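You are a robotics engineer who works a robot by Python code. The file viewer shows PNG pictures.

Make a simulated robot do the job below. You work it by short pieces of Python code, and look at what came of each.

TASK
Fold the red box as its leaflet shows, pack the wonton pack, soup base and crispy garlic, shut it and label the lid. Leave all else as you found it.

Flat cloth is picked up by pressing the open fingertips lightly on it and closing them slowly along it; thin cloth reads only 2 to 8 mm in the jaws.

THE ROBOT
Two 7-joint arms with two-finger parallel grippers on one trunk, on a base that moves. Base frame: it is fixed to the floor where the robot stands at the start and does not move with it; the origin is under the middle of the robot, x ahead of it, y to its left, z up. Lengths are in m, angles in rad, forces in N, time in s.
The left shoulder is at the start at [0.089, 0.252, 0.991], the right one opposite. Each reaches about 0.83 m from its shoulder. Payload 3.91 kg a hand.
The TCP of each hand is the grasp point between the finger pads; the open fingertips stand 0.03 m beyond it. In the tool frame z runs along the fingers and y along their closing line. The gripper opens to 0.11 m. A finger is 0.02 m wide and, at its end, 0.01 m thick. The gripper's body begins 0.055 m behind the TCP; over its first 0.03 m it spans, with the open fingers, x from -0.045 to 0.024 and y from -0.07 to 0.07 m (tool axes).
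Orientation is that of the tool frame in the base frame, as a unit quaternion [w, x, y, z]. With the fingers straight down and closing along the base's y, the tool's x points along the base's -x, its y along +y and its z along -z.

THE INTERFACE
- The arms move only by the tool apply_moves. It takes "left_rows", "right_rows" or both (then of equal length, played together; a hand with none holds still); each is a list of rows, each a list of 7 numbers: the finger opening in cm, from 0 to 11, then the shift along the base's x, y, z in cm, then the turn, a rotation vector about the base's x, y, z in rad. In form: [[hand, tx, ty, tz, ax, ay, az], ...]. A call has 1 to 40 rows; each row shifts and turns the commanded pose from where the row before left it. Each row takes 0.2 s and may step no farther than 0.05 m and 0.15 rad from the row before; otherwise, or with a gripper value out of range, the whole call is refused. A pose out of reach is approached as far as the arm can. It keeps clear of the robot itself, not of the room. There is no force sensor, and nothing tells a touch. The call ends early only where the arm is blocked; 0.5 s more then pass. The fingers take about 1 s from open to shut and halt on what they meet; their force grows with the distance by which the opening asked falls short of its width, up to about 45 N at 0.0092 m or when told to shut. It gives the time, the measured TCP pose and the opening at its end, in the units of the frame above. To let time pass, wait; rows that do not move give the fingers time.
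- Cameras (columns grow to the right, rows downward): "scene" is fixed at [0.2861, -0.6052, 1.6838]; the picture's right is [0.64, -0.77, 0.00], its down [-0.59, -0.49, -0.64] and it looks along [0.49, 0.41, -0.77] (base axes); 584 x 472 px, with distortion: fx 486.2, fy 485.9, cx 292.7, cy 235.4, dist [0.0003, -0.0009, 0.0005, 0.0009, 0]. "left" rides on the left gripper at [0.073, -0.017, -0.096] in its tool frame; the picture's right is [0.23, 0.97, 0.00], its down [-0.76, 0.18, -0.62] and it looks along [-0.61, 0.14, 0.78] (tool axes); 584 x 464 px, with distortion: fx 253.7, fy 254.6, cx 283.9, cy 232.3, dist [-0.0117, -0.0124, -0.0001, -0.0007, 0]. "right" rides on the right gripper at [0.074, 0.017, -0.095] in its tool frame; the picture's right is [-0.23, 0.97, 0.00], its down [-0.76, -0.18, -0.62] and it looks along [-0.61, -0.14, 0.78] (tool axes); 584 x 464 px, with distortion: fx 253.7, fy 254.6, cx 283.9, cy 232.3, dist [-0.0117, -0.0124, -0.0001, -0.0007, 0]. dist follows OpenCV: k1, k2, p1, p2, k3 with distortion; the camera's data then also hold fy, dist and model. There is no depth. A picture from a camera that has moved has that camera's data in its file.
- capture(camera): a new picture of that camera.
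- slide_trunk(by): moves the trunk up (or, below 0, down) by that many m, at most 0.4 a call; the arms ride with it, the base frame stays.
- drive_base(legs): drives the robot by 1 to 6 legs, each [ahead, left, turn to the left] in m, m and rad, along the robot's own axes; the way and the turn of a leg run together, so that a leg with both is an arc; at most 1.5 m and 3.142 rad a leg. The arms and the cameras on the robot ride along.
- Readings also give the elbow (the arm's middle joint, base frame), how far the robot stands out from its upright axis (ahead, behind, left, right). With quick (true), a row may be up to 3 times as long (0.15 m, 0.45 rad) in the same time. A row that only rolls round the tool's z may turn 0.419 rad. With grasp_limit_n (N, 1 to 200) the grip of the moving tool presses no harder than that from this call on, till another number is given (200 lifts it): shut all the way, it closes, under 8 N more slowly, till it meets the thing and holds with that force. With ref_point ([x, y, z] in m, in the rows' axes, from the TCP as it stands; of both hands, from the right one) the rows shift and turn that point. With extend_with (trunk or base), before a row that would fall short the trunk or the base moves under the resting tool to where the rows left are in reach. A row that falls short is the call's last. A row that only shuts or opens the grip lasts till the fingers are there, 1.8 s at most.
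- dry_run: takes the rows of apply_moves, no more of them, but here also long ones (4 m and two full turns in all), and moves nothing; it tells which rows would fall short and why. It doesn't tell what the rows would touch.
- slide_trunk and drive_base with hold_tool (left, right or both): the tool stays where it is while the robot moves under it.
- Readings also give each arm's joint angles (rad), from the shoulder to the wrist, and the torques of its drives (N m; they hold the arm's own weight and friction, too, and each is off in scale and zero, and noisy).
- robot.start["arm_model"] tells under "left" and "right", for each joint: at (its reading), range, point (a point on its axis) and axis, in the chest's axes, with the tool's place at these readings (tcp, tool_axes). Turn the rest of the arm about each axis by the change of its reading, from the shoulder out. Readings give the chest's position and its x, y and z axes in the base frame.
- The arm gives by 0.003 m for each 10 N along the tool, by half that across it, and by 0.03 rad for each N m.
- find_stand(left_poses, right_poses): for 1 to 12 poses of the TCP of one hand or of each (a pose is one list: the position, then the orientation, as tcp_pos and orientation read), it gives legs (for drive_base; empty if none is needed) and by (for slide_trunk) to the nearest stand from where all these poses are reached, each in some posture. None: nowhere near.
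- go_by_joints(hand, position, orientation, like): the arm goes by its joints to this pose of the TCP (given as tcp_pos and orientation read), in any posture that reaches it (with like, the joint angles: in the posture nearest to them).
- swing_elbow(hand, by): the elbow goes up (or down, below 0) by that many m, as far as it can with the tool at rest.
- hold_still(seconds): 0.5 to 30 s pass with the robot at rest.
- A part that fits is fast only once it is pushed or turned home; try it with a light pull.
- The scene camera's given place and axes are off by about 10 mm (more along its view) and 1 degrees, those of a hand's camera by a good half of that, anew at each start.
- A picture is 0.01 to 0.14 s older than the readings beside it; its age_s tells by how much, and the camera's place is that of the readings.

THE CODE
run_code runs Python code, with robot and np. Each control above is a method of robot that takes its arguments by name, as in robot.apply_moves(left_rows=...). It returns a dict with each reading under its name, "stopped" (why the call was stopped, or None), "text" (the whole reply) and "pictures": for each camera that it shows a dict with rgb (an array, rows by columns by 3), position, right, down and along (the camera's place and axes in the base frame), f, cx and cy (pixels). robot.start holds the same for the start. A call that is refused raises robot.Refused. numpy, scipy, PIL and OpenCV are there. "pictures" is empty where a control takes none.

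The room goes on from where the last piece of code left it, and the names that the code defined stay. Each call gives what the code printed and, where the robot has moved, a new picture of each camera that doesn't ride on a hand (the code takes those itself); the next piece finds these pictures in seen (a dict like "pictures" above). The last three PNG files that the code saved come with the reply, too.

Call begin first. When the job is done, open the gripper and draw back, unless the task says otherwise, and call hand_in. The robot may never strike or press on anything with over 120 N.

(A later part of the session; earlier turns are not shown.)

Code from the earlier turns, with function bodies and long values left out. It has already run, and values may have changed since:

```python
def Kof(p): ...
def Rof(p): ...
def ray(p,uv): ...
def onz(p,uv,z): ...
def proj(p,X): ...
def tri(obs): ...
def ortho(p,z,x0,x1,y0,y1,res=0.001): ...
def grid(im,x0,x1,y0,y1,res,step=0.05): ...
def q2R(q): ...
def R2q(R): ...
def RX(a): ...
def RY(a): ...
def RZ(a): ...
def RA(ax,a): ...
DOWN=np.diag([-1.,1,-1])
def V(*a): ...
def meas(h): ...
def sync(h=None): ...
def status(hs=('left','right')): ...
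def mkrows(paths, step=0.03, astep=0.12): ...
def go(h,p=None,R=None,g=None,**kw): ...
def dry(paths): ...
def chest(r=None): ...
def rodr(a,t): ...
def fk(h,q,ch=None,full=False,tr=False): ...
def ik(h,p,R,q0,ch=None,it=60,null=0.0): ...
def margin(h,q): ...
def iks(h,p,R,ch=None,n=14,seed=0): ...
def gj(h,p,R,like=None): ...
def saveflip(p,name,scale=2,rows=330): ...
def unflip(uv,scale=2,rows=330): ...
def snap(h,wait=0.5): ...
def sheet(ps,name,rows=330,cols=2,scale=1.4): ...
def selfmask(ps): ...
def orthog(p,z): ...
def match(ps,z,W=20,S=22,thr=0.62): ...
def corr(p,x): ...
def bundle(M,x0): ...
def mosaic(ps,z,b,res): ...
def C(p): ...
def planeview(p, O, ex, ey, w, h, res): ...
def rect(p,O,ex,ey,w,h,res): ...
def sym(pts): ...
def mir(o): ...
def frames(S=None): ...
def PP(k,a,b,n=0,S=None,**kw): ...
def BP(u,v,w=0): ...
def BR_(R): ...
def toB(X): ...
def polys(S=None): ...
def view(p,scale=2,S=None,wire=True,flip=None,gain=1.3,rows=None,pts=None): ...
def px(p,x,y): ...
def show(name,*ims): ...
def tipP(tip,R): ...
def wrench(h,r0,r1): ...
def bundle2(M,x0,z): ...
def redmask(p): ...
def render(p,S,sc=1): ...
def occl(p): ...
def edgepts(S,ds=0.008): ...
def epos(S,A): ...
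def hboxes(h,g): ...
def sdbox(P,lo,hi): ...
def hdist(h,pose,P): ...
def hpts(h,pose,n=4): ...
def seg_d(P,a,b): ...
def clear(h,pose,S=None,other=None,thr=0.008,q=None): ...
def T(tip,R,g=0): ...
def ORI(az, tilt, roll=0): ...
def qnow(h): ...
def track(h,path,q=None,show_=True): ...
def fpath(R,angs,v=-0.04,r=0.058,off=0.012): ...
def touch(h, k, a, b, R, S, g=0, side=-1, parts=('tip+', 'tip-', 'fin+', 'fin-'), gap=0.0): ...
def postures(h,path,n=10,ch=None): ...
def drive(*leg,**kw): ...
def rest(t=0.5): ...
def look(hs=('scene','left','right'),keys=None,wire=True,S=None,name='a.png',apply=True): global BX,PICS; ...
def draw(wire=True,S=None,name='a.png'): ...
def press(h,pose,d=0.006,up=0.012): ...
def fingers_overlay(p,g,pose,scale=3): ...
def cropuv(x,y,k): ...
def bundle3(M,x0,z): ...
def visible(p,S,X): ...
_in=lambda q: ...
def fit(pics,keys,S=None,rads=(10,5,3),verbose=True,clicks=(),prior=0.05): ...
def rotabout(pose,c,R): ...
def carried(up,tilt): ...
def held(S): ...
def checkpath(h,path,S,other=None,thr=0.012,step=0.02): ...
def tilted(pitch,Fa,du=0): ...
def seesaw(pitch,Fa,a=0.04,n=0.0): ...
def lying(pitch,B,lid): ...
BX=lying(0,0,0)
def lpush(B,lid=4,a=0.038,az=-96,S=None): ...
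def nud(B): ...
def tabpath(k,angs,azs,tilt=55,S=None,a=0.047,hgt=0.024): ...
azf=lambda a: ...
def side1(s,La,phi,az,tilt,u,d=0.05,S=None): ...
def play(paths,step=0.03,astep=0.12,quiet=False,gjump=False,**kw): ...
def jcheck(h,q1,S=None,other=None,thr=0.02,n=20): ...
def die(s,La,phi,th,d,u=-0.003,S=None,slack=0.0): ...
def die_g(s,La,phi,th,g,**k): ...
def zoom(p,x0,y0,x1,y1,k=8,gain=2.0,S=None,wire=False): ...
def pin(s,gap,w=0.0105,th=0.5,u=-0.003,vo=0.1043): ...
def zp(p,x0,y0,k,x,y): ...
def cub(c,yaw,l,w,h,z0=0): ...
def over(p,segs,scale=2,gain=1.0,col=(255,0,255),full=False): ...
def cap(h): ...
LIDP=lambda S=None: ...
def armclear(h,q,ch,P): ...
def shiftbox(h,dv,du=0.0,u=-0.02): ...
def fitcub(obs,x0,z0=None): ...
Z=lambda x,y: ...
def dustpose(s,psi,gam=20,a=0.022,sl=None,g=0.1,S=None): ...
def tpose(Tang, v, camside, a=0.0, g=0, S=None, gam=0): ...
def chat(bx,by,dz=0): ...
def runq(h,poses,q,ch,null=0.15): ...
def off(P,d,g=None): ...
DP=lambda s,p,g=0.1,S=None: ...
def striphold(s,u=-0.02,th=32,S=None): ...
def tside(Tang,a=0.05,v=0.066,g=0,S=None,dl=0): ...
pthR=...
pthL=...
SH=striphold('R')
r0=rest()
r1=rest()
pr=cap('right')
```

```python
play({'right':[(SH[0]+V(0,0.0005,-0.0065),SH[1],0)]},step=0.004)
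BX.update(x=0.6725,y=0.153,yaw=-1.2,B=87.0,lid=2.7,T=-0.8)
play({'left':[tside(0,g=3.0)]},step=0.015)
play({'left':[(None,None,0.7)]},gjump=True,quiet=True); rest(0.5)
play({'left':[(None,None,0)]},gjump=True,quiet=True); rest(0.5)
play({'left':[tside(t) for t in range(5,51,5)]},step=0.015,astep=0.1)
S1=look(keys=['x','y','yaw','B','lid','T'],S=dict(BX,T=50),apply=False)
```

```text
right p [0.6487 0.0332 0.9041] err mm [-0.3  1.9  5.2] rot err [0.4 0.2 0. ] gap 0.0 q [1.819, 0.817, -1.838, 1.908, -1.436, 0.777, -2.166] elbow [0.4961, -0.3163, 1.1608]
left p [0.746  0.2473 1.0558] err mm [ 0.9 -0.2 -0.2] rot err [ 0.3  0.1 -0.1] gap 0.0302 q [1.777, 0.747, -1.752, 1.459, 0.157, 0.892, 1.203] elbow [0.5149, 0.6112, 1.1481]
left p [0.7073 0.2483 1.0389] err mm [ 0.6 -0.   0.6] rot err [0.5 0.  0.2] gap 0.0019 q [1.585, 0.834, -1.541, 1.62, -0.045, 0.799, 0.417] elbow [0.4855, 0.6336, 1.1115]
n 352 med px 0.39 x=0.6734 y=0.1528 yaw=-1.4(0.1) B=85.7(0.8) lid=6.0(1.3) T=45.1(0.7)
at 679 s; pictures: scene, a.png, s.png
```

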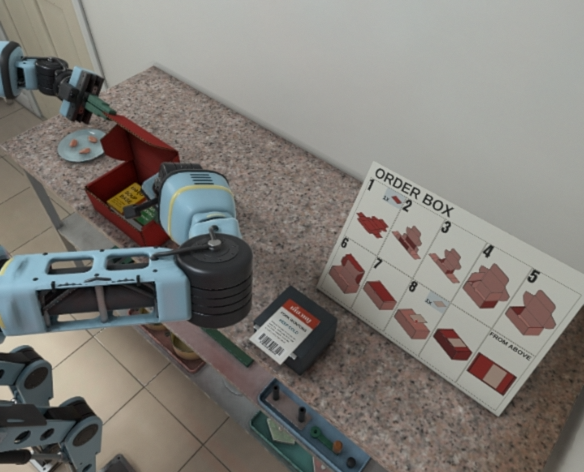

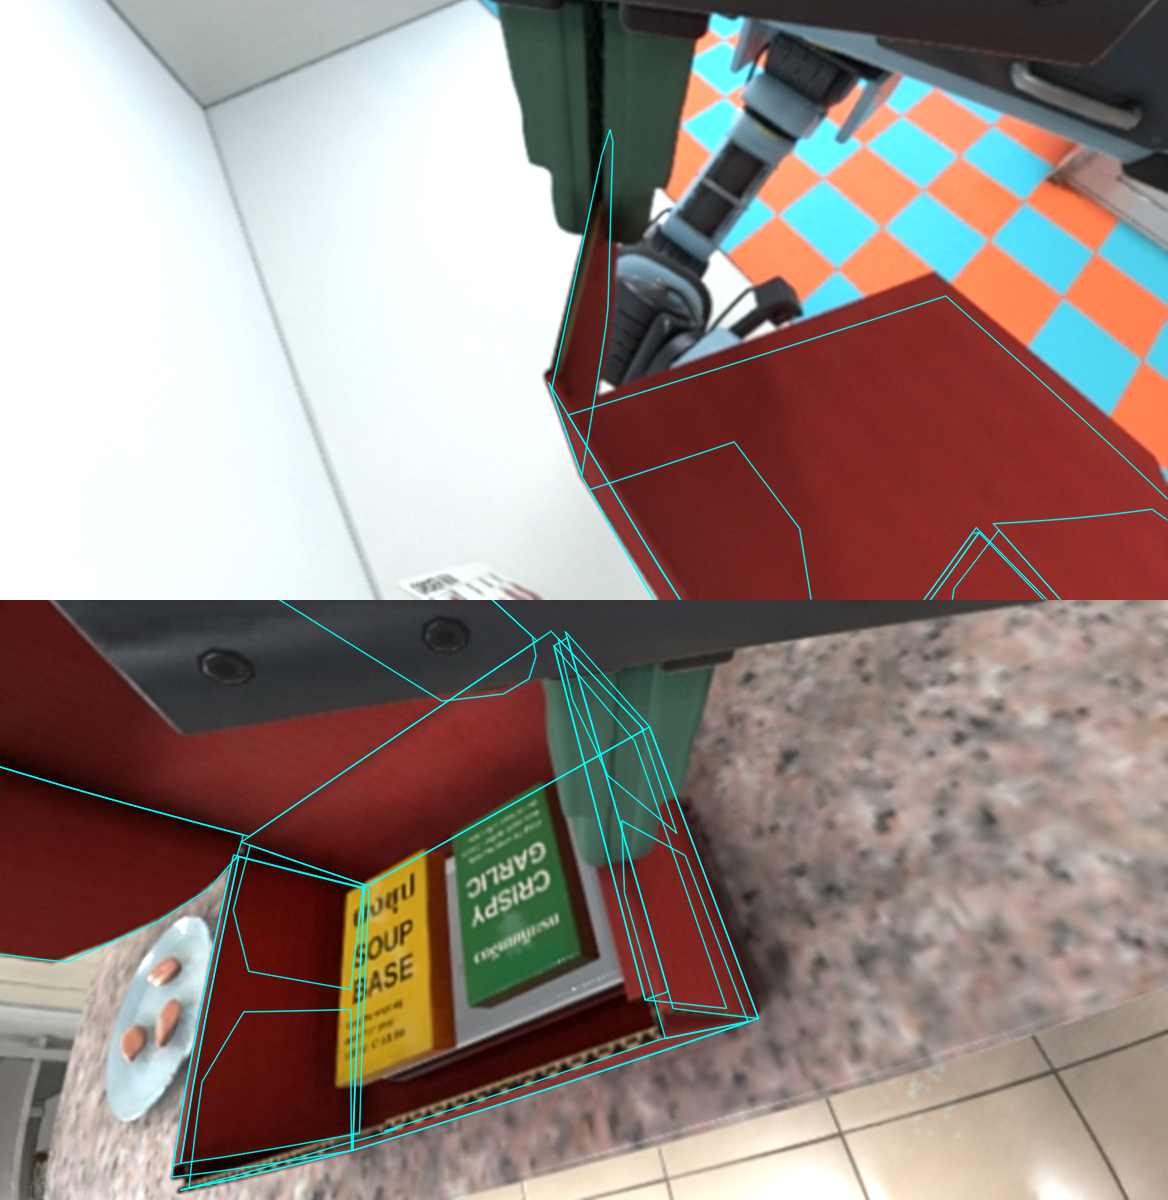

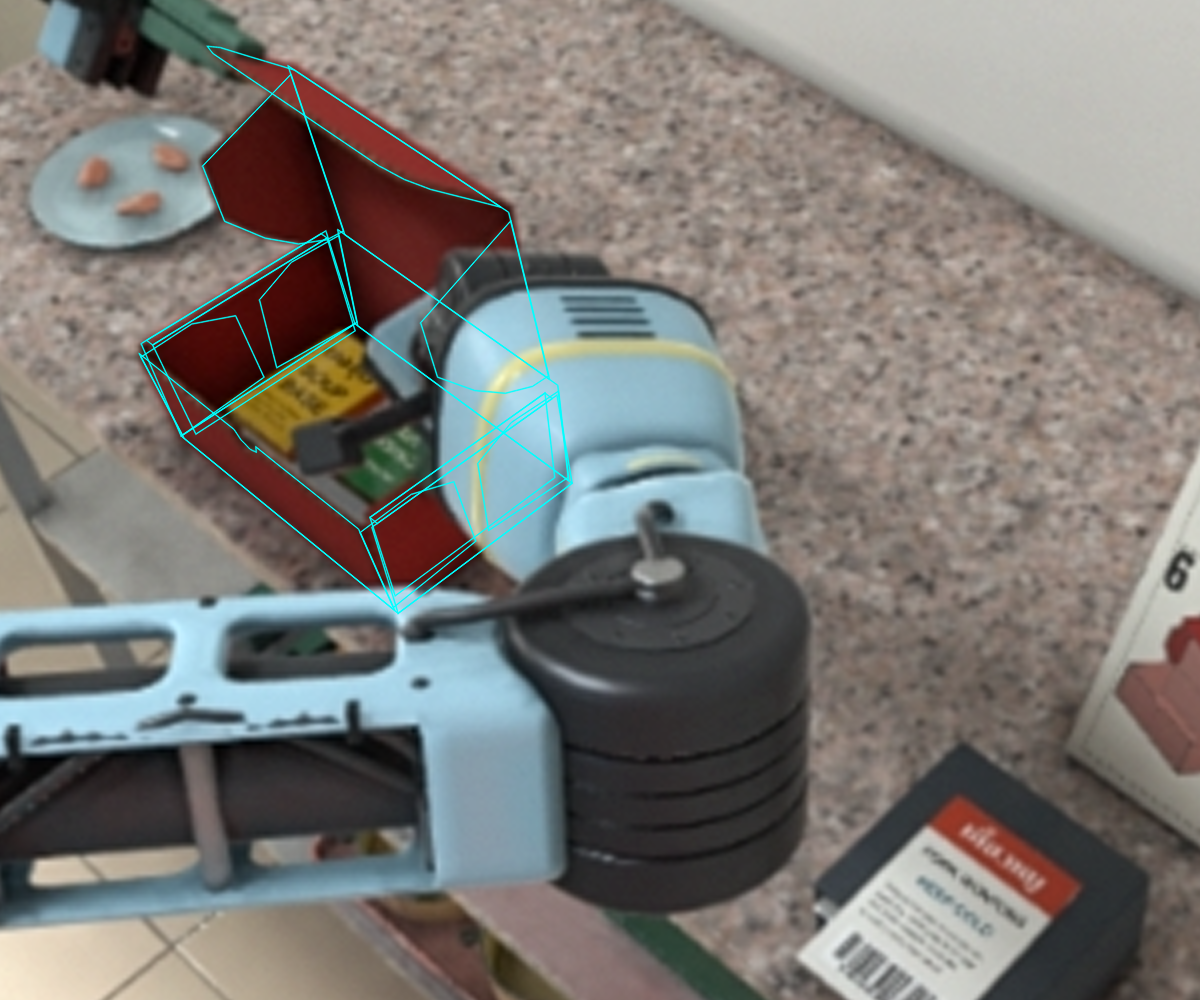

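```python
play({'left':[tside(t) for t in list(range(55,96,5))+[97]]},step=0.015,astep=0.1)
S1=look(keys=['x','y','yaw','B','lid','T'],S=dict(S1,T=93),apply=False)
```

```text
left p [0.6954 0.2492 0.9998] err mm [ 0.2  0.7 -0.4] rot err [0.2 0.1 0.6] gap 0.0019 q [1.367, 0.819, -1.349, 1.609, -0.218, 0.812, -0.36] elbow [0.4639, 0.6339, 1.0694]
n 381 med px 0.49 x=0.6734 y=0.1530 yaw=-1.5(0.1) B=89.6(0.3) lid=-0.7(0.4) T=97.2(0.4)
at 682 s; pictures: scene, a.png, s.png
```

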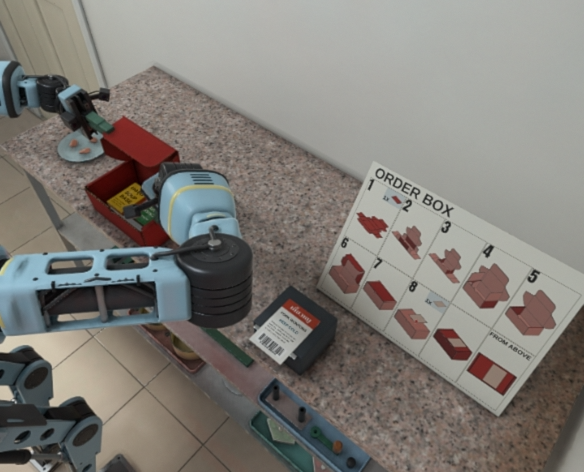

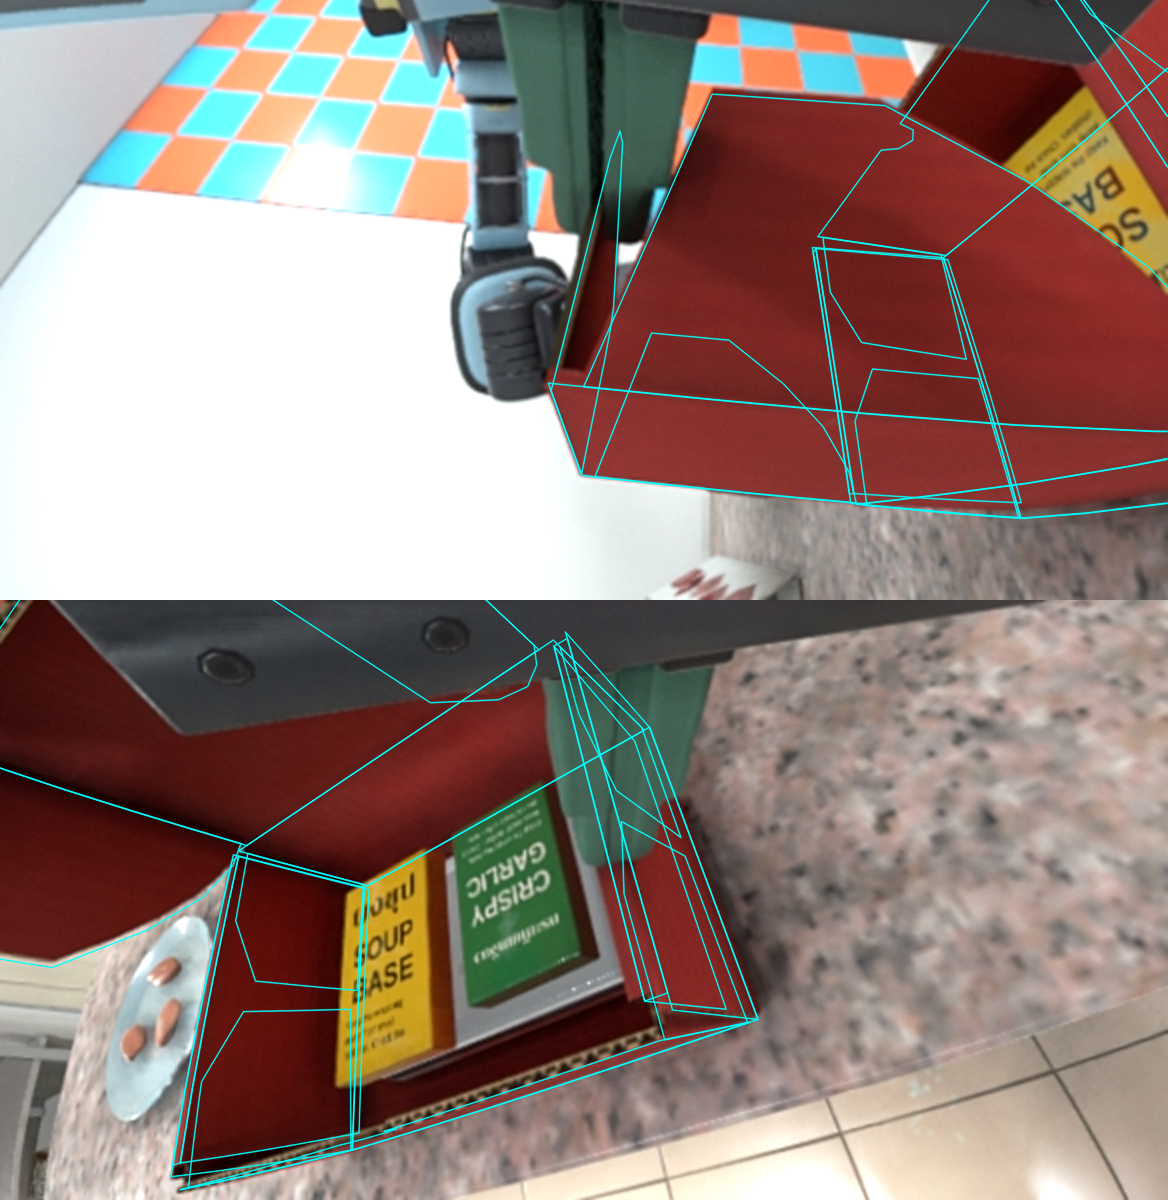

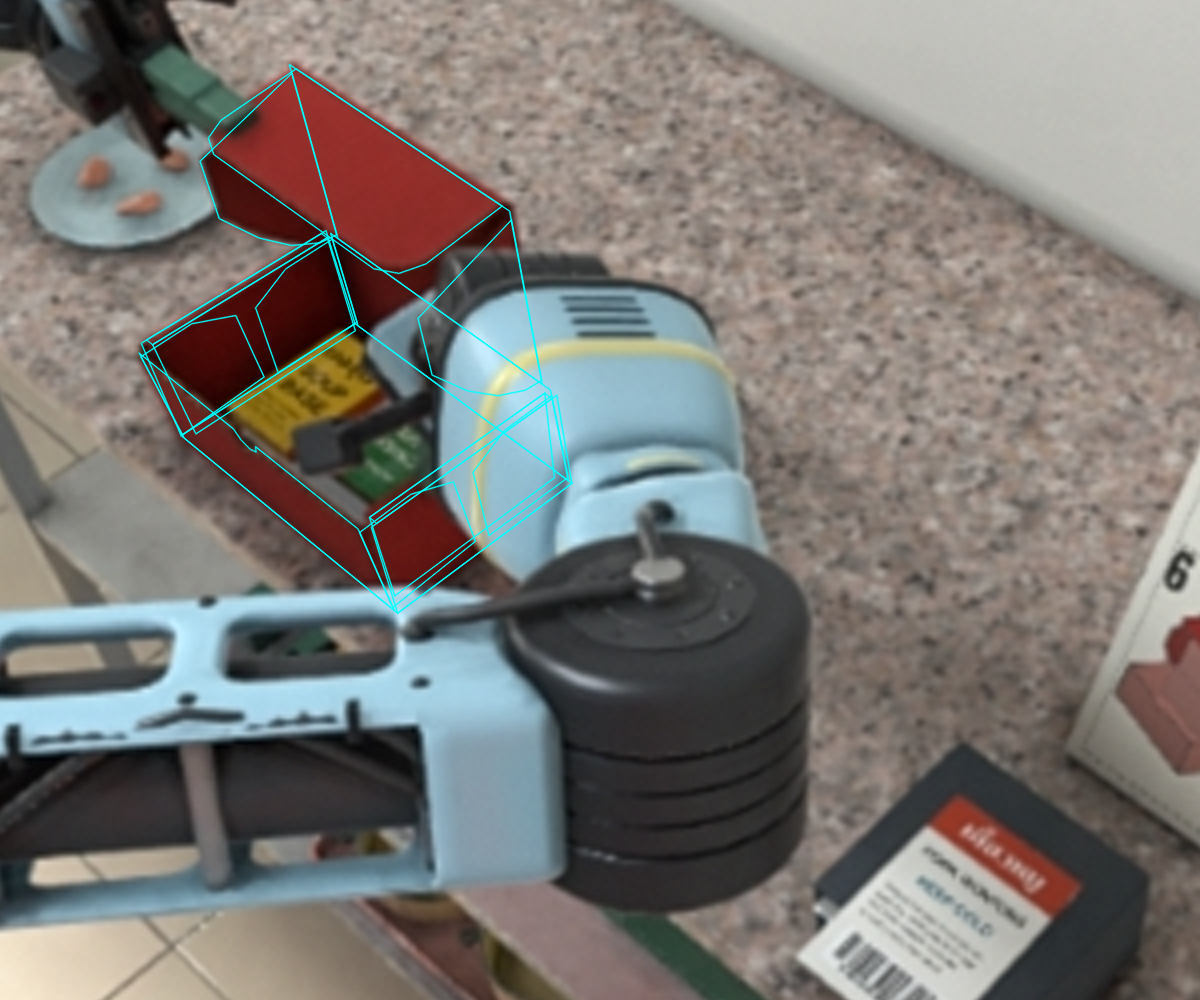

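```python
play({'left':[tside(t) for t in (92,86,80,74,68,65)]},step=0.015,astep=0.11,quiet=True)
play({'left':[(None,None,1.2)]},gjump=True,quiet=True); rest(0.5); play({'left':[(None,None,2.6)]},gjump=True,quiet=True)
play({'left':[off(tside(65),0.09,2.6)]})
S1=look(keys=['x','y','yaw','B','lid','T','DL'],S=dict(BX,x=0.6734,yaw=-1.4,T=63),apply=False)
```

```text
left p [0.7014 0.338  1.026 ] err mm [-0.1 -0.4 -1.4] rot err [ 0.2 -0.3  0.3] gap 0.0258 q [1.477, 0.986, -1.431, 1.56, -0.101, 1.014, 0.159] elbow [0.441, 0.6669, 1.1051]
n 373 med px 0.37 x=0.6736 y=0.1530 yaw=-1.3(0.1) B=90.5(0.5) lid=-2.0(0.7) T=60.5(0.6) DL=86.9(1.1)
at 687 s; pictures: scene, a.png, s.png
```

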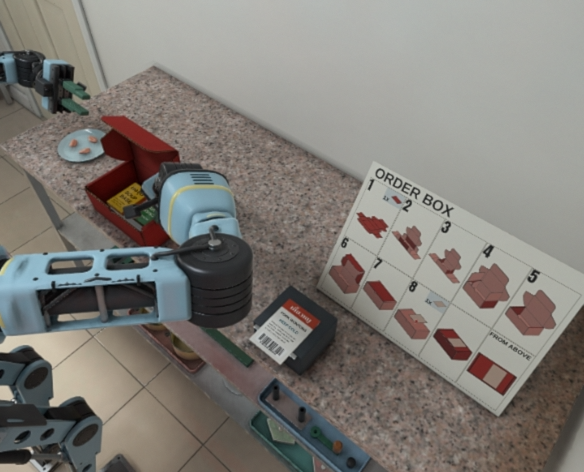

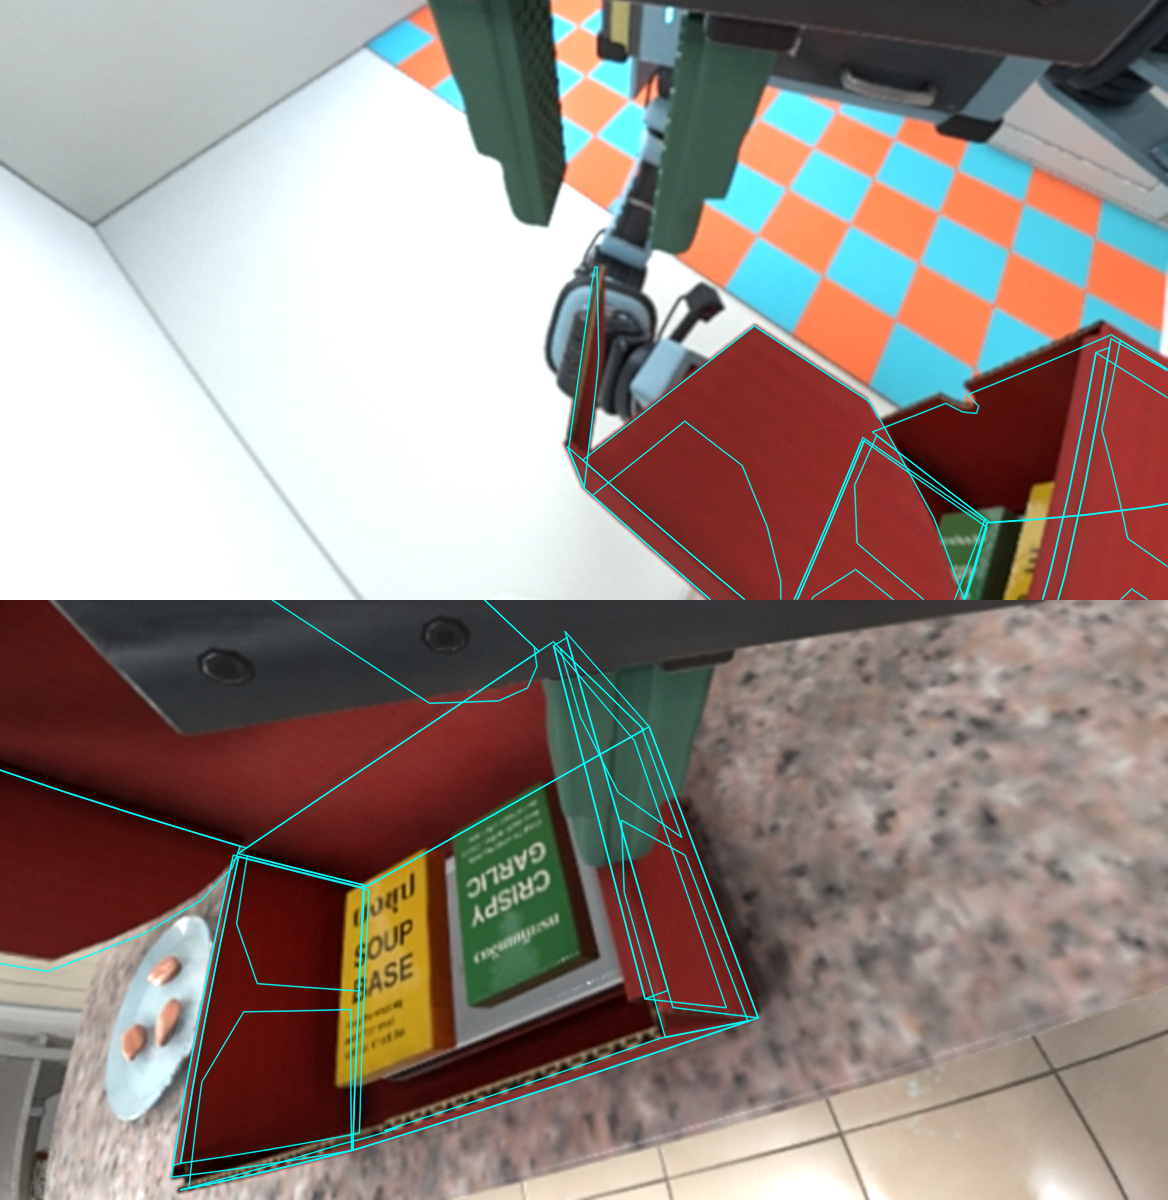

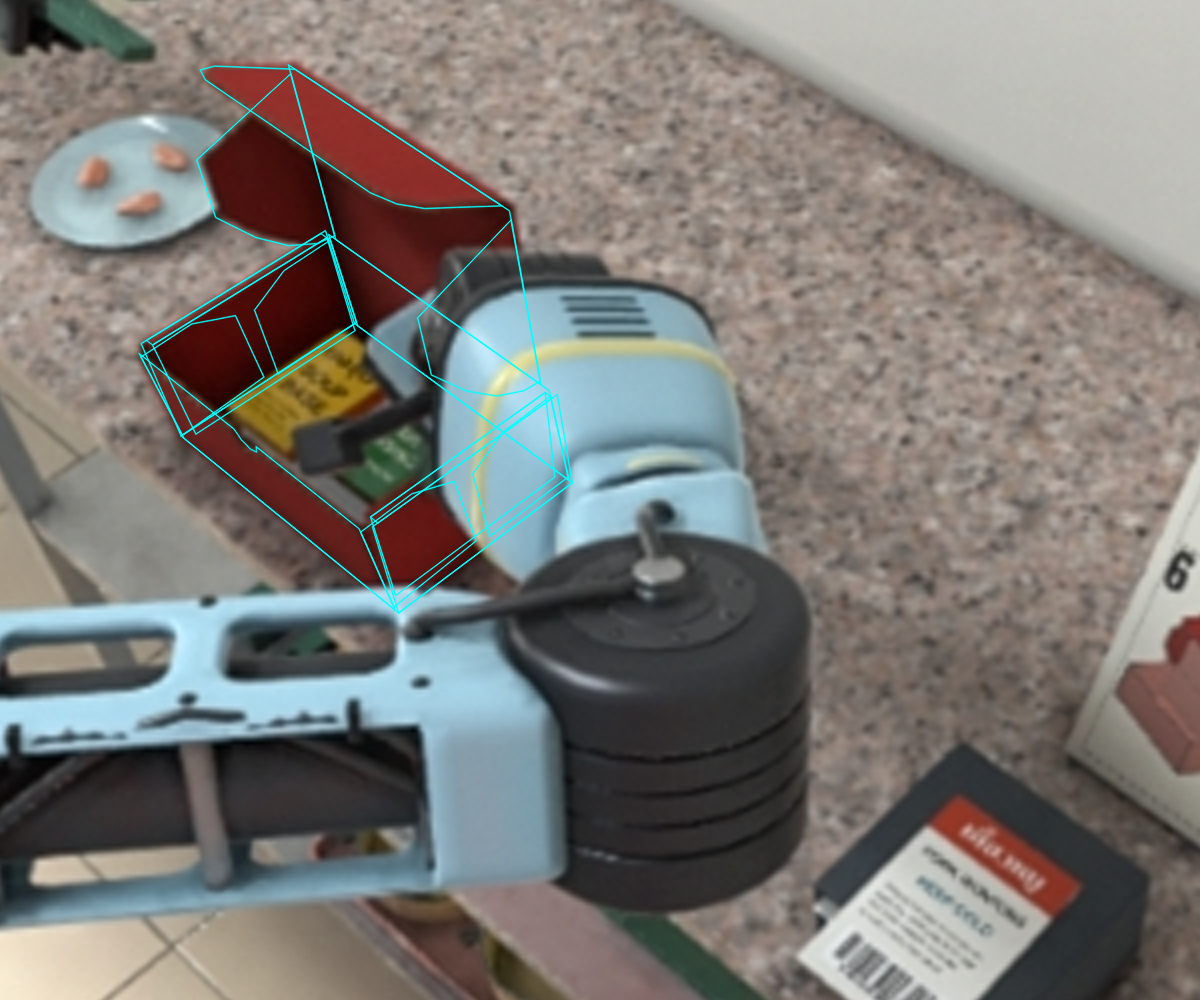

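```python
BX.update(x=0.6735,y=0.153,yaw=-1.3,B=88.5,lid=0.2,T=60.5,DL=88)
VD=0.02
def SA(al,Tt,S=None,**k):
    S=dict(S or BX,**k); return dict(S,lid=180-al-S['B'],T=Tt)
def Rdie(ph): return BR_(RY(ph)@RZ(90)@DOWN)      # ph>0: fingers point towards the robot; camera on the right
def lidpush(al,ph,d1,g,gap=0.0,S=None):
    S=SA(al,60,S); R=Rdie(ph); P1=PP('lid',0.127-d1,VD,-0.0012-gap,S=S); n=-R[:,1]   # n: from front to rear finger
    return T(P1-n*g/200,R,g)
def die2(al,Tt,d1=0.04,d2=0.04,S=None,g=None):
    S=SA(al,Tt,S); P1=PP('lid',0.127-d1,VD,-0.0012,S=S); P2=PP('T',d2,VD,-0.0012,S=S); n=P1-P2; gg=np.linalg.norm(n)
    nb=RZ(S['yaw']).T@n; ph=-np.degrees(np.arctan2(nb[2],nb[0]))
    return T((P1+P2)/2,Rdie(ph),gg*100 if g is None else g),ph
print(Rdie(0),Rdie(14)[:,2])
schA=[(88.7,0,0.032,10,0.005),(84,1,0.032,10,0),(76,3,0.034,10,0),(68,6,0.036,10,0),(60,9,0.038,10,0),(52,12,0.04,10,0),(46,14,0.04,10,0),(42,14,0.04,9,0)]
RHm=(meas('right')[0],meas('right')[1],0)
flt=lambda c:{k:v for k,v in c.items()}
pA=[lidpush(*s) for s in schA]
for s,P in zip(schA,pA): print(s,np.round(P[0],3),clear('left',P,SA(s[0],60.5),RHm))
for al,Tt in ((42,61),(41,79),(40,94),(40,103),(32,103),(26,103),(22,103)):
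    P,ph=die2(al,Tt); print(al,Tt,'ph %.1f g %.2f'%(ph,P[2]),np.round(P[0],3),'tip',np.round(toB(PP('T',0.071,0,-0.0012,S=SA(al,Tt))),4),clear('left',P,SA(al,Tt),RHm))
preA=off(pA[0],0.08)
pthL=[(V(0.70,0.33,1.10),tside(0)[1]@RZ(180),10),(V(0.70,0.26,1.12),BR_(RX(-45))@Rdie(0),10),preA]
checkpath('left',pthL+pA[:1],BX,RHm,thr=0.02); allp=pthL+pA+[die2(42,61)[0],die2(40,103)[0],die2(22,103)[0]]; track('left',allp); r=dry({'left':allp})
```

```text
[[-0.0227 -0.9997  0.    ]
 [-0.9997  0.0227  0.    ]
 [ 0.      0.     -1.    ]] [-0.2419  0.0055 -0.9703]
(88.7, 0, 0.032, 10, 0.005) [0.696 0.173 1.004] {'tip-/lid': 4.9, 'fin-/lid': 5.6, 'tip-/T': 5.9, 'fin-/T': 5.6}
(84, 1, 0.032, 10, 0) [0.683 0.173 1.005] {'tip-/lid': -0.1, 'fin-/lid': 3.6, 'tip-/T': 4.0, 'fin-/T': 3.8}
(76, 3, 0.034, 10, 0) [0.672 0.173 1.002] {'tip-/lid': 0.4}
(68, 6, 0.036, 10, 0) [0.662 0.173 0.999] {'tip-/lid': 0.3}
(60, 9, 0.038, 10, 0) [0.653 0.173 0.994] {'tip-/lid': 0.3, 'tip+/T': 3.8}
(52, 12, 0.04, 10, 0) [0.646 0.174 0.988] {'tip-/lid': 0.9, 'tip+/T': 0.8}
(46, 14, 0.04, 10, 0) [0.641 0.174 0.984] {'tip-/lid': 0.8}
(42, 14, 0.04, 9, 0) [0.641 0.174 0.978] {'tip-/lid': 0.7}
42 61 ph 11.5 g 7.01 [0.649 0.174 0.975] tip [-0.0943  0.      0.1418] {'tip-/lid': 0.7, 'tip+/T': -0.1}
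41 79 ph 1.5 g 6.33 [0.646 0.174 0.968] tip [-0.0849  0.      0.1193] {'tip-/lid': 0.9, 'tip+/T': -0.1}
40 94 ph -7.0 g 5.63 [0.644 0.174 0.962] tip [-0.0724  0.      0.1037] {'tip-/lid': 1.0, 'tip+/T': -0.1}
40 103 ph -11.5 g 5.17 [0.644 0.174 0.96 ] tip [-0.063   0.      0.0977] {'tip-/lid': 1.0, 'tip+/T': -0.1}
32 103 ph -19.5 g 5.17 [0.634 0.174 0.946] tip [-0.0643  0.      0.0793] {'tip-/lid': 1.0, 'tip+/T': -0.1}
26 103 ph -25.5 g 5.17 [0.628 0.174 0.934] tip [-0.0637  0.      0.0655] {'tip-/lid': 1.0, 'tip+/T': -0.1}
22 103 ph -29.5 g 5.17 [0.624 0.174 0.926] tip [-0.0624  0.      0.0564] {'tip+/F': 5.1, 'tip-/lid': 1.0, 'tip+/T': -0.1}
left 30 steps; nearest: {'tip-/lid': (-0.1, 28), 'tip-/T': (-0.1, 28), 'fin-/lid': (-0.1, 29), 'fin-/T': (-0.1, 29), 'body/T': (15.5, 29), 'sbox/T': (18.5, 29)}
left track: min margin 0.44 err 0.0000 [ 1.98  0.24 -1.95  2.07 -2.22  1.39  0.39]
every row is in reach
at 687 s; pictures: scene
```

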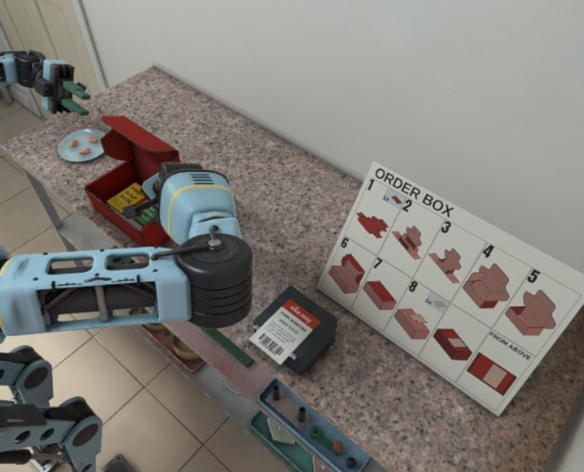

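```python
schA=[(91.3,0,0.032,10.7,0.005),(86,1,0.032,10.7,0),(78,4,0.034,10.7,0),(69,8,0.035,10.7,0),(60,13,0.036,10.7,0),(52,16,0.038,10.7,0),(46,16,0.04,10.0,0),(42,15,0.04,9,0)]
pA=[lidpush(*s) for s in schA]
for s,P in zip(schA,pA): print(s,clear('left',P,SA(s[0],60.5),RHm))
preA=off(pA[0],0.08); pthL=[(p,R,10.7) for p,R,g in pthL[:2]]+[preA]
checkpath('left',pthL+pA[:1],BX,RHm,thr=0.02)
play({'left':pthL},astep=0.14); play({'left':pA[:1]},step=0.015,quiet=True)
play({'left':pA[1:5]},step=0.008)
S1=look(keys=['x','y','yaw','B','lid','T'],S=SA(60,60.5),apply=False)
```

```text
(91.3, 0, 0.032, 10.7, 0.005) {'tip-/lid': 4.2, 'fin-/lid': 4.2, 'tip-/T': 4.6, 'fin-/T': 4.2}
(86, 1, 0.032, 10.7, 0) {'tip-/lid': -0.1, 'fin-/lid': 2.5, 'tip-/T': 3.1, 'fin-/T': 2.7}
(78, 4, 0.034, 10.7, 0) {'tip-/lid': 0.4}
(69, 8, 0.035, 10.7, 0) {'tip-/lid': 1.0}
(60, 13, 0.036, 10.7, 0) {'tip-/lid': 0.3}
(52, 16, 0.038, 10.7, 0) {'tip-/lid': 0.3}
(46, 16, 0.04, 10.0, 0) {'tip-/lid': 0.7}
(42, 15, 0.04, 9, 0) {'tip-/lid': 0.7}
left 30 steps; nearest: {'tip-/lid': (4.2, 28), 'tip-/T': (4.2, 28), 'fin-/lid': (4.2, 29), 'fin-/T': (4.2, 29), 'body/T': (15.2, 29), 'sbox/T': (18.2, 29)}
left p [0.6944 0.1727 1.0844] err mm [-2.   0.2  0.5] rot err [-0.  -0.2 -0.2] gap 0.1067 q [2.189, 0.232, -1.689, 1.501, -1.312, 1.531, -0.344] elbow [0.5729, 0.4542, 1.2801]
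left p [0.6513 0.1723 0.9999] err mm [-0.4 -1.2  0.2] rot err [-0.4 -0.7  0. ] gap 0.107 q [2.035, 0.239, -1.74, 1.546, -1.253, 1.491, -0.323] elbow [0.5805, 0.4607, 1.2222]
n 248 med px 0.30 x=0.6737 y=0.1522 yaw=-1.1(0.1) B=90.3(0.6) lid=27.0(1.0) T=57.6(0.8)
at 697 s; pictures: scene, a.png, s.png
```

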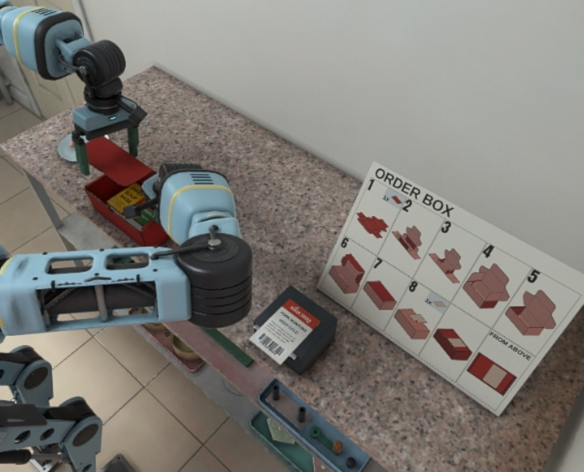

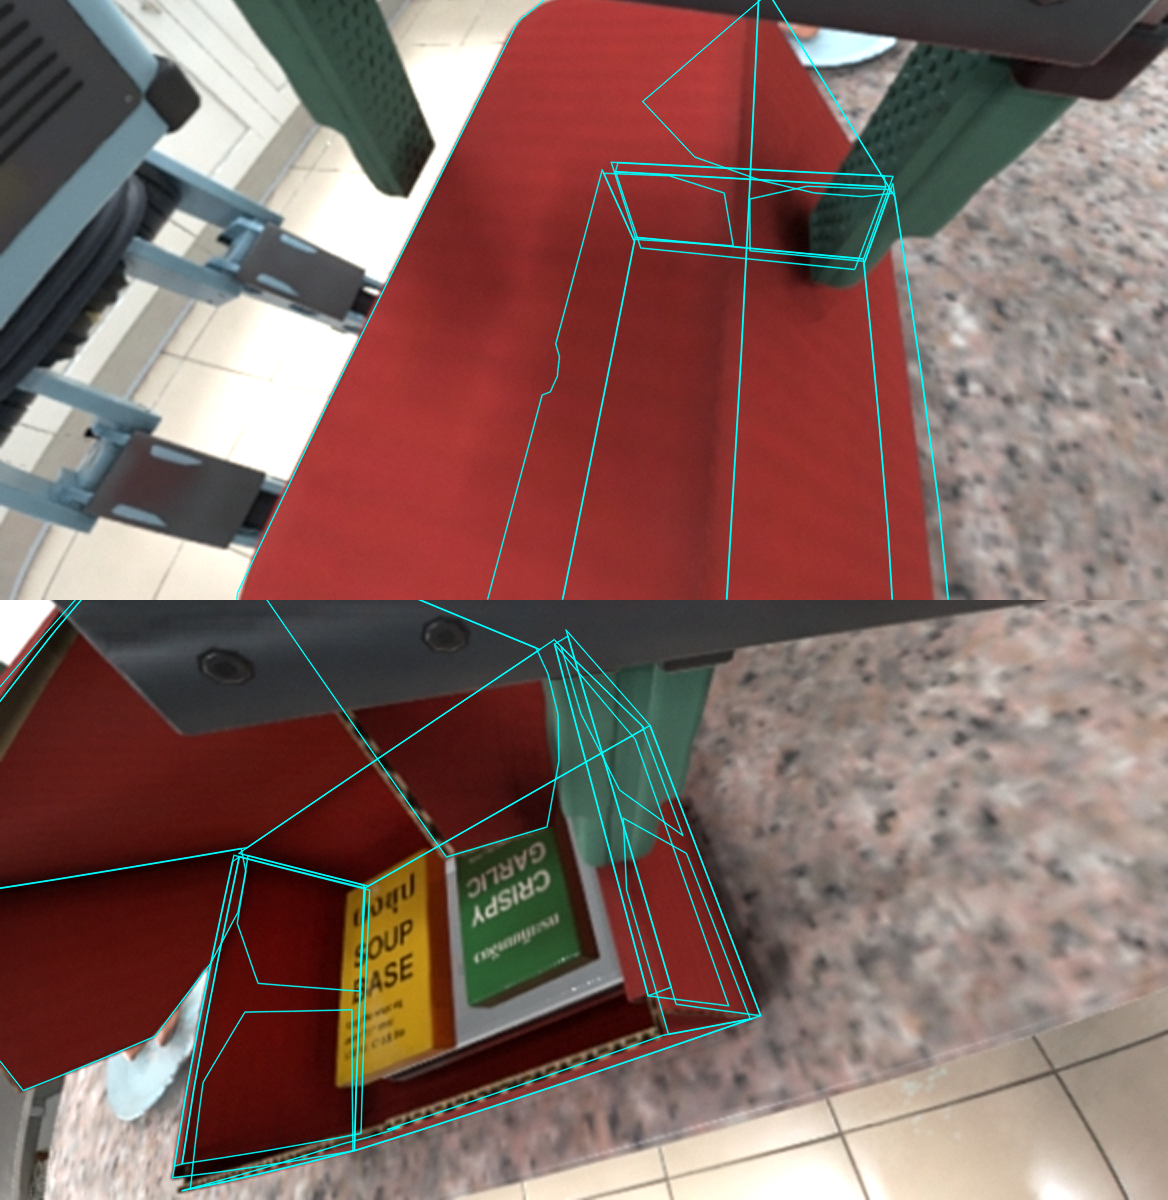

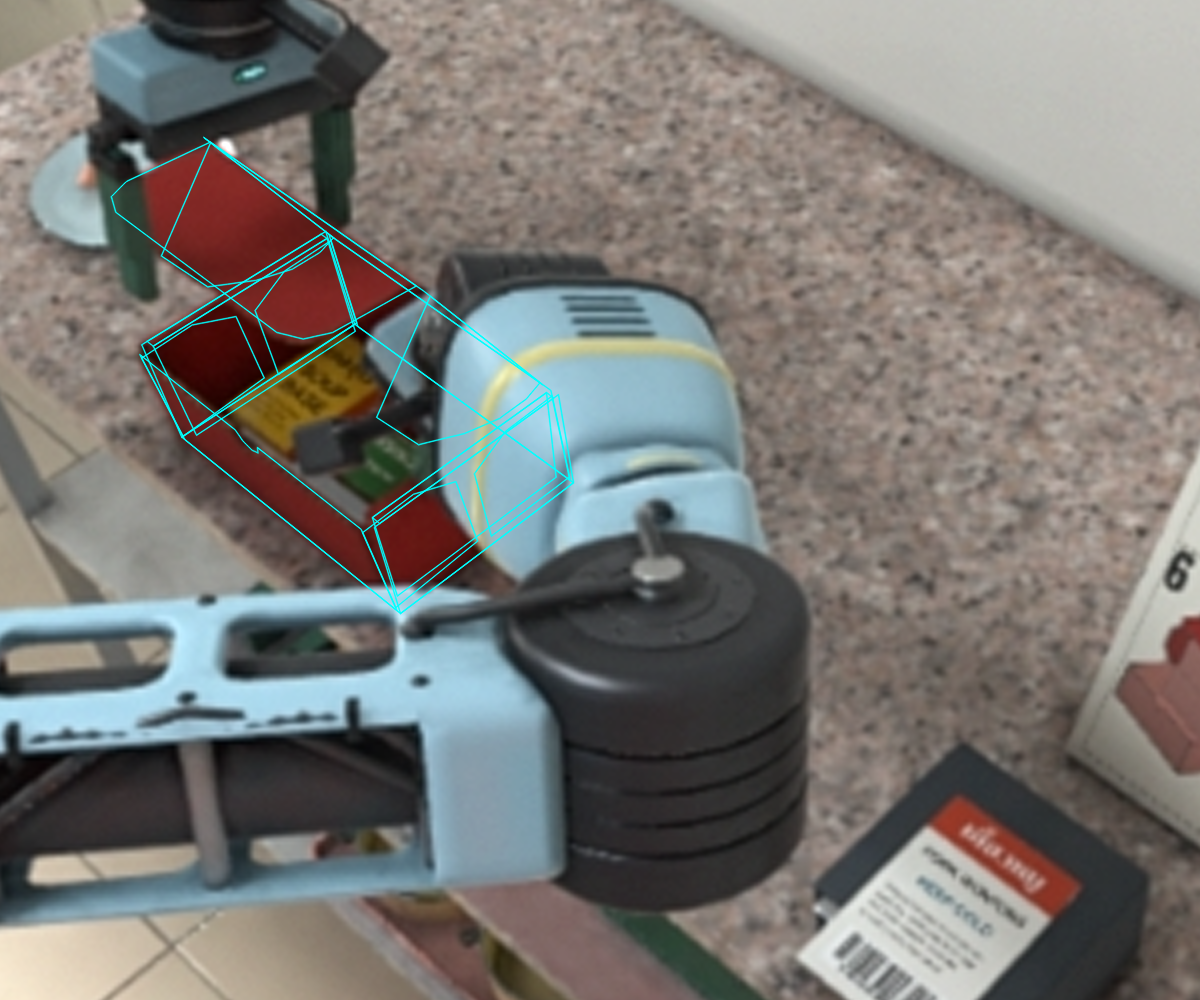

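```python
play({'left':pA[5:6]},step=0.008)
S1=look(keys=['B','lid','T','DL','DR'],S=SA(53,60,B=91),apply=False,wire=False)
pr=PICS['right']; show('b.png',zoom(pr,0,50,800,600,k=3,gain=2.6))
```

```text
left p [0.6442 0.1722 0.9942] err mm [-0.4 -1.5  0.7] rot err [-0.4 -0.8  0.2] gap 0.1066 q [2.012, 0.237, -1.737, 1.536, -1.223, 1.503, -0.333] elbow [0.5789, 0.458, 1.2162]
n 257 med px 0.42 B=92.7(0.1) lid=31.3(0.6) T=61.9(0.3) DL=85.3(2.6) DR=86.5(0.7)
at 698 s; pictures: scene, a.png, s.png, b.png
```

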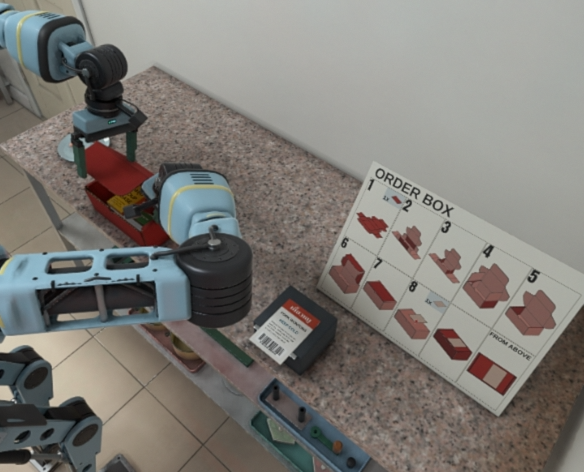

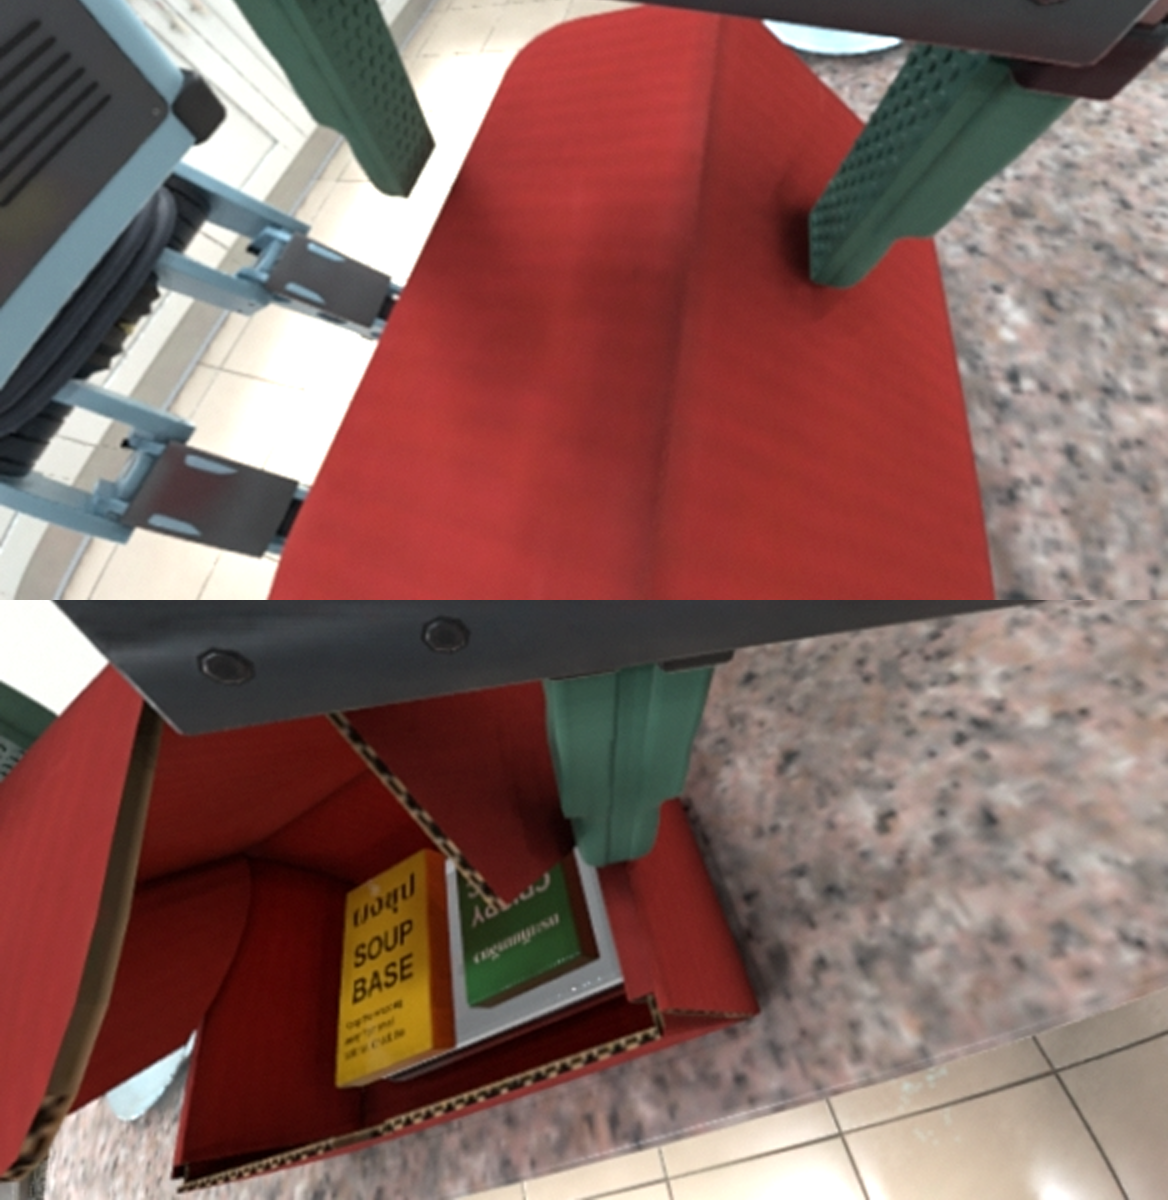

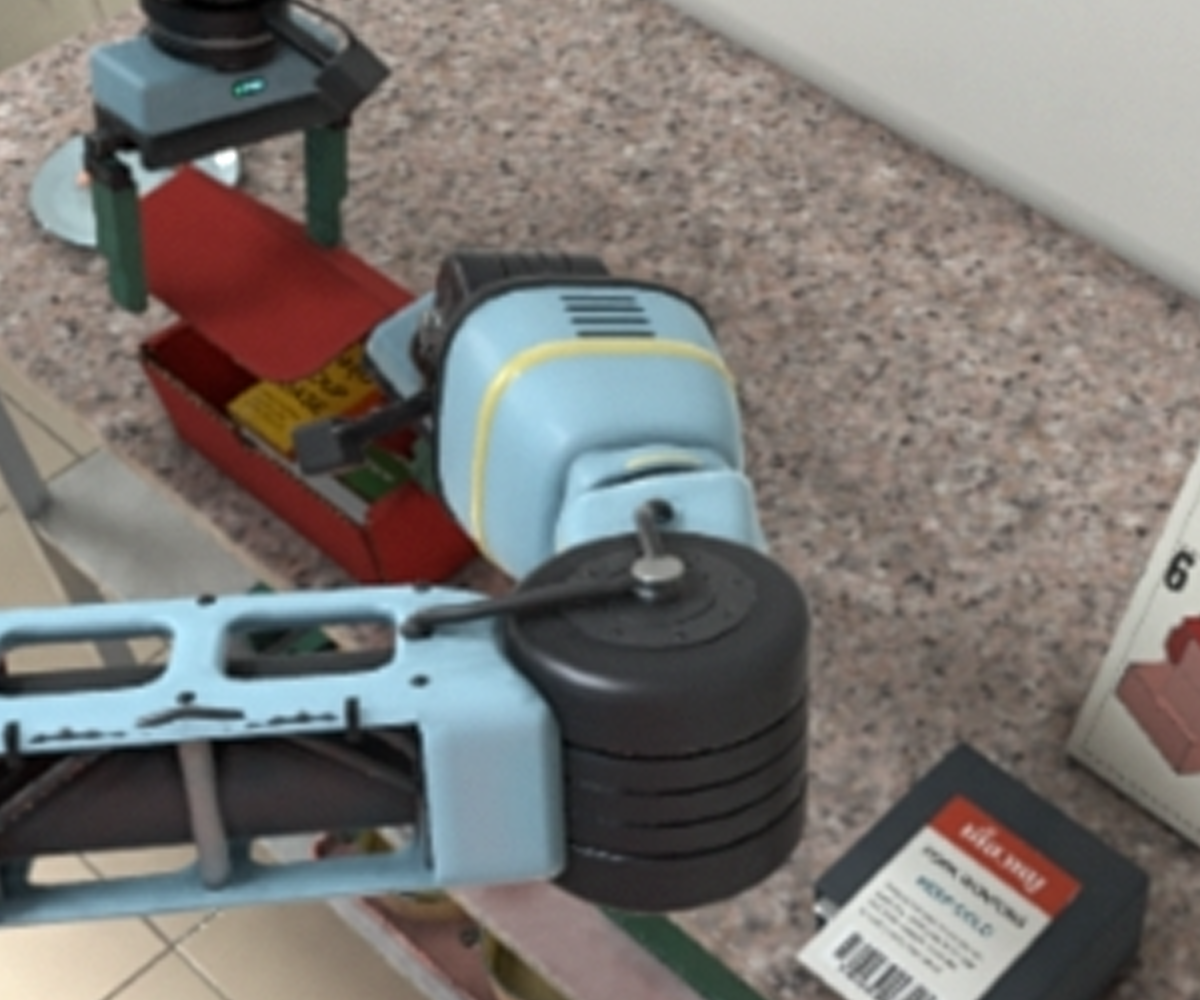

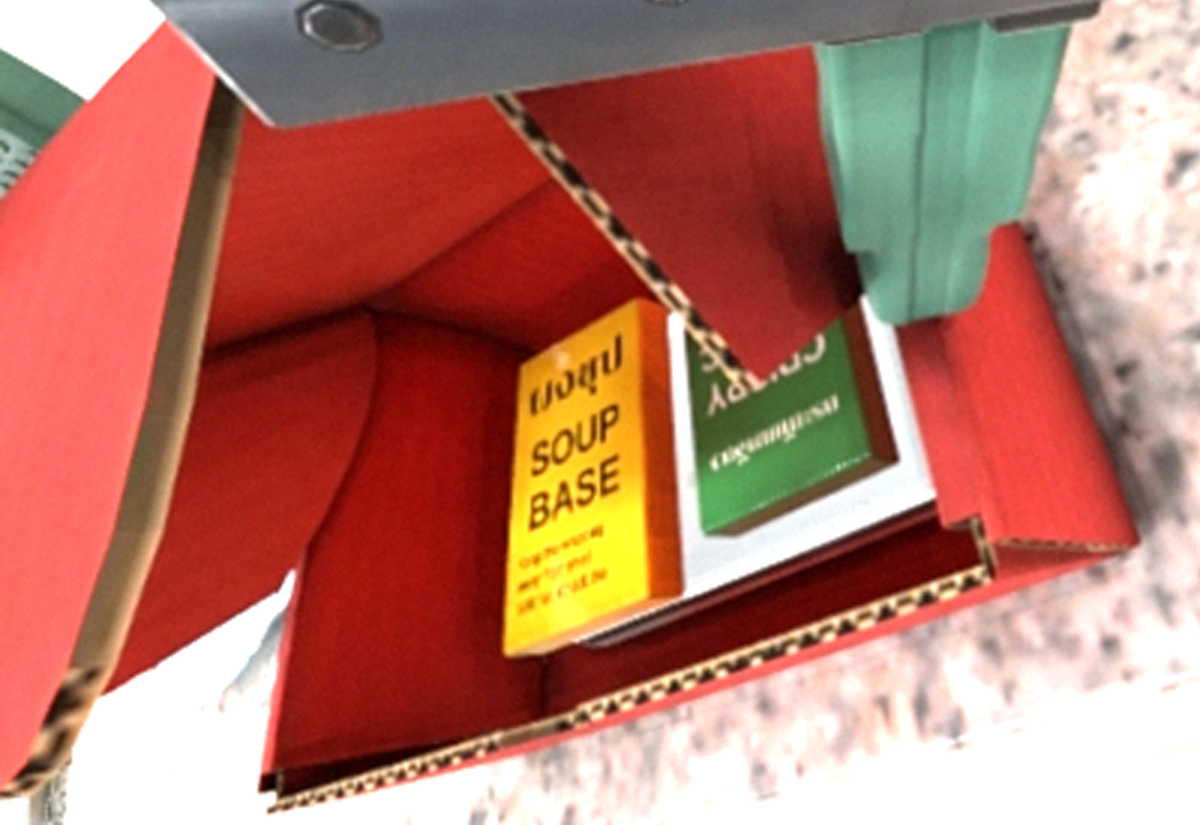

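```python
S92=dict(BX,B=92.5)
P=lidpush(47,16,0.04,10.0,0,S=S92); r0=rest()
play({'left':[P]},step=0.005); r1=rest(); print(wrench('left',r0,r1))
S1=look(keys=['B','lid','T','DL','DR'],S=SA(47,61,B=92.5),apply=False,wire=False); print('alpha',180-S1['B']-S1['lid'])
pr=PICS['right']; show('b.png',zoom(pr,0,50,800,600,k=3,gain=2.6))
```

```text
left p [0.6392 0.1727 0.9867] err mm [ 1.3 -1.1  0.6] rot err [-0.6 -0.3  0.2] gap 0.0999 q [2.0, 0.241, -1.744, 1.553, -1.229, 1.492, -0.323] elbow [0.5815, 0.458, 1.2145]
[-0.8263  0.9338  1.7101]
n 229 med px 0.87 B=94.2(0.2) lid=38.5(0.4) T=61.7(0.4) DL=88.0(20.0) DR=83.1(0.9)
alpha 47.31148792592194
at 701 s; pictures: scene, a.png, s.png, b.png
```

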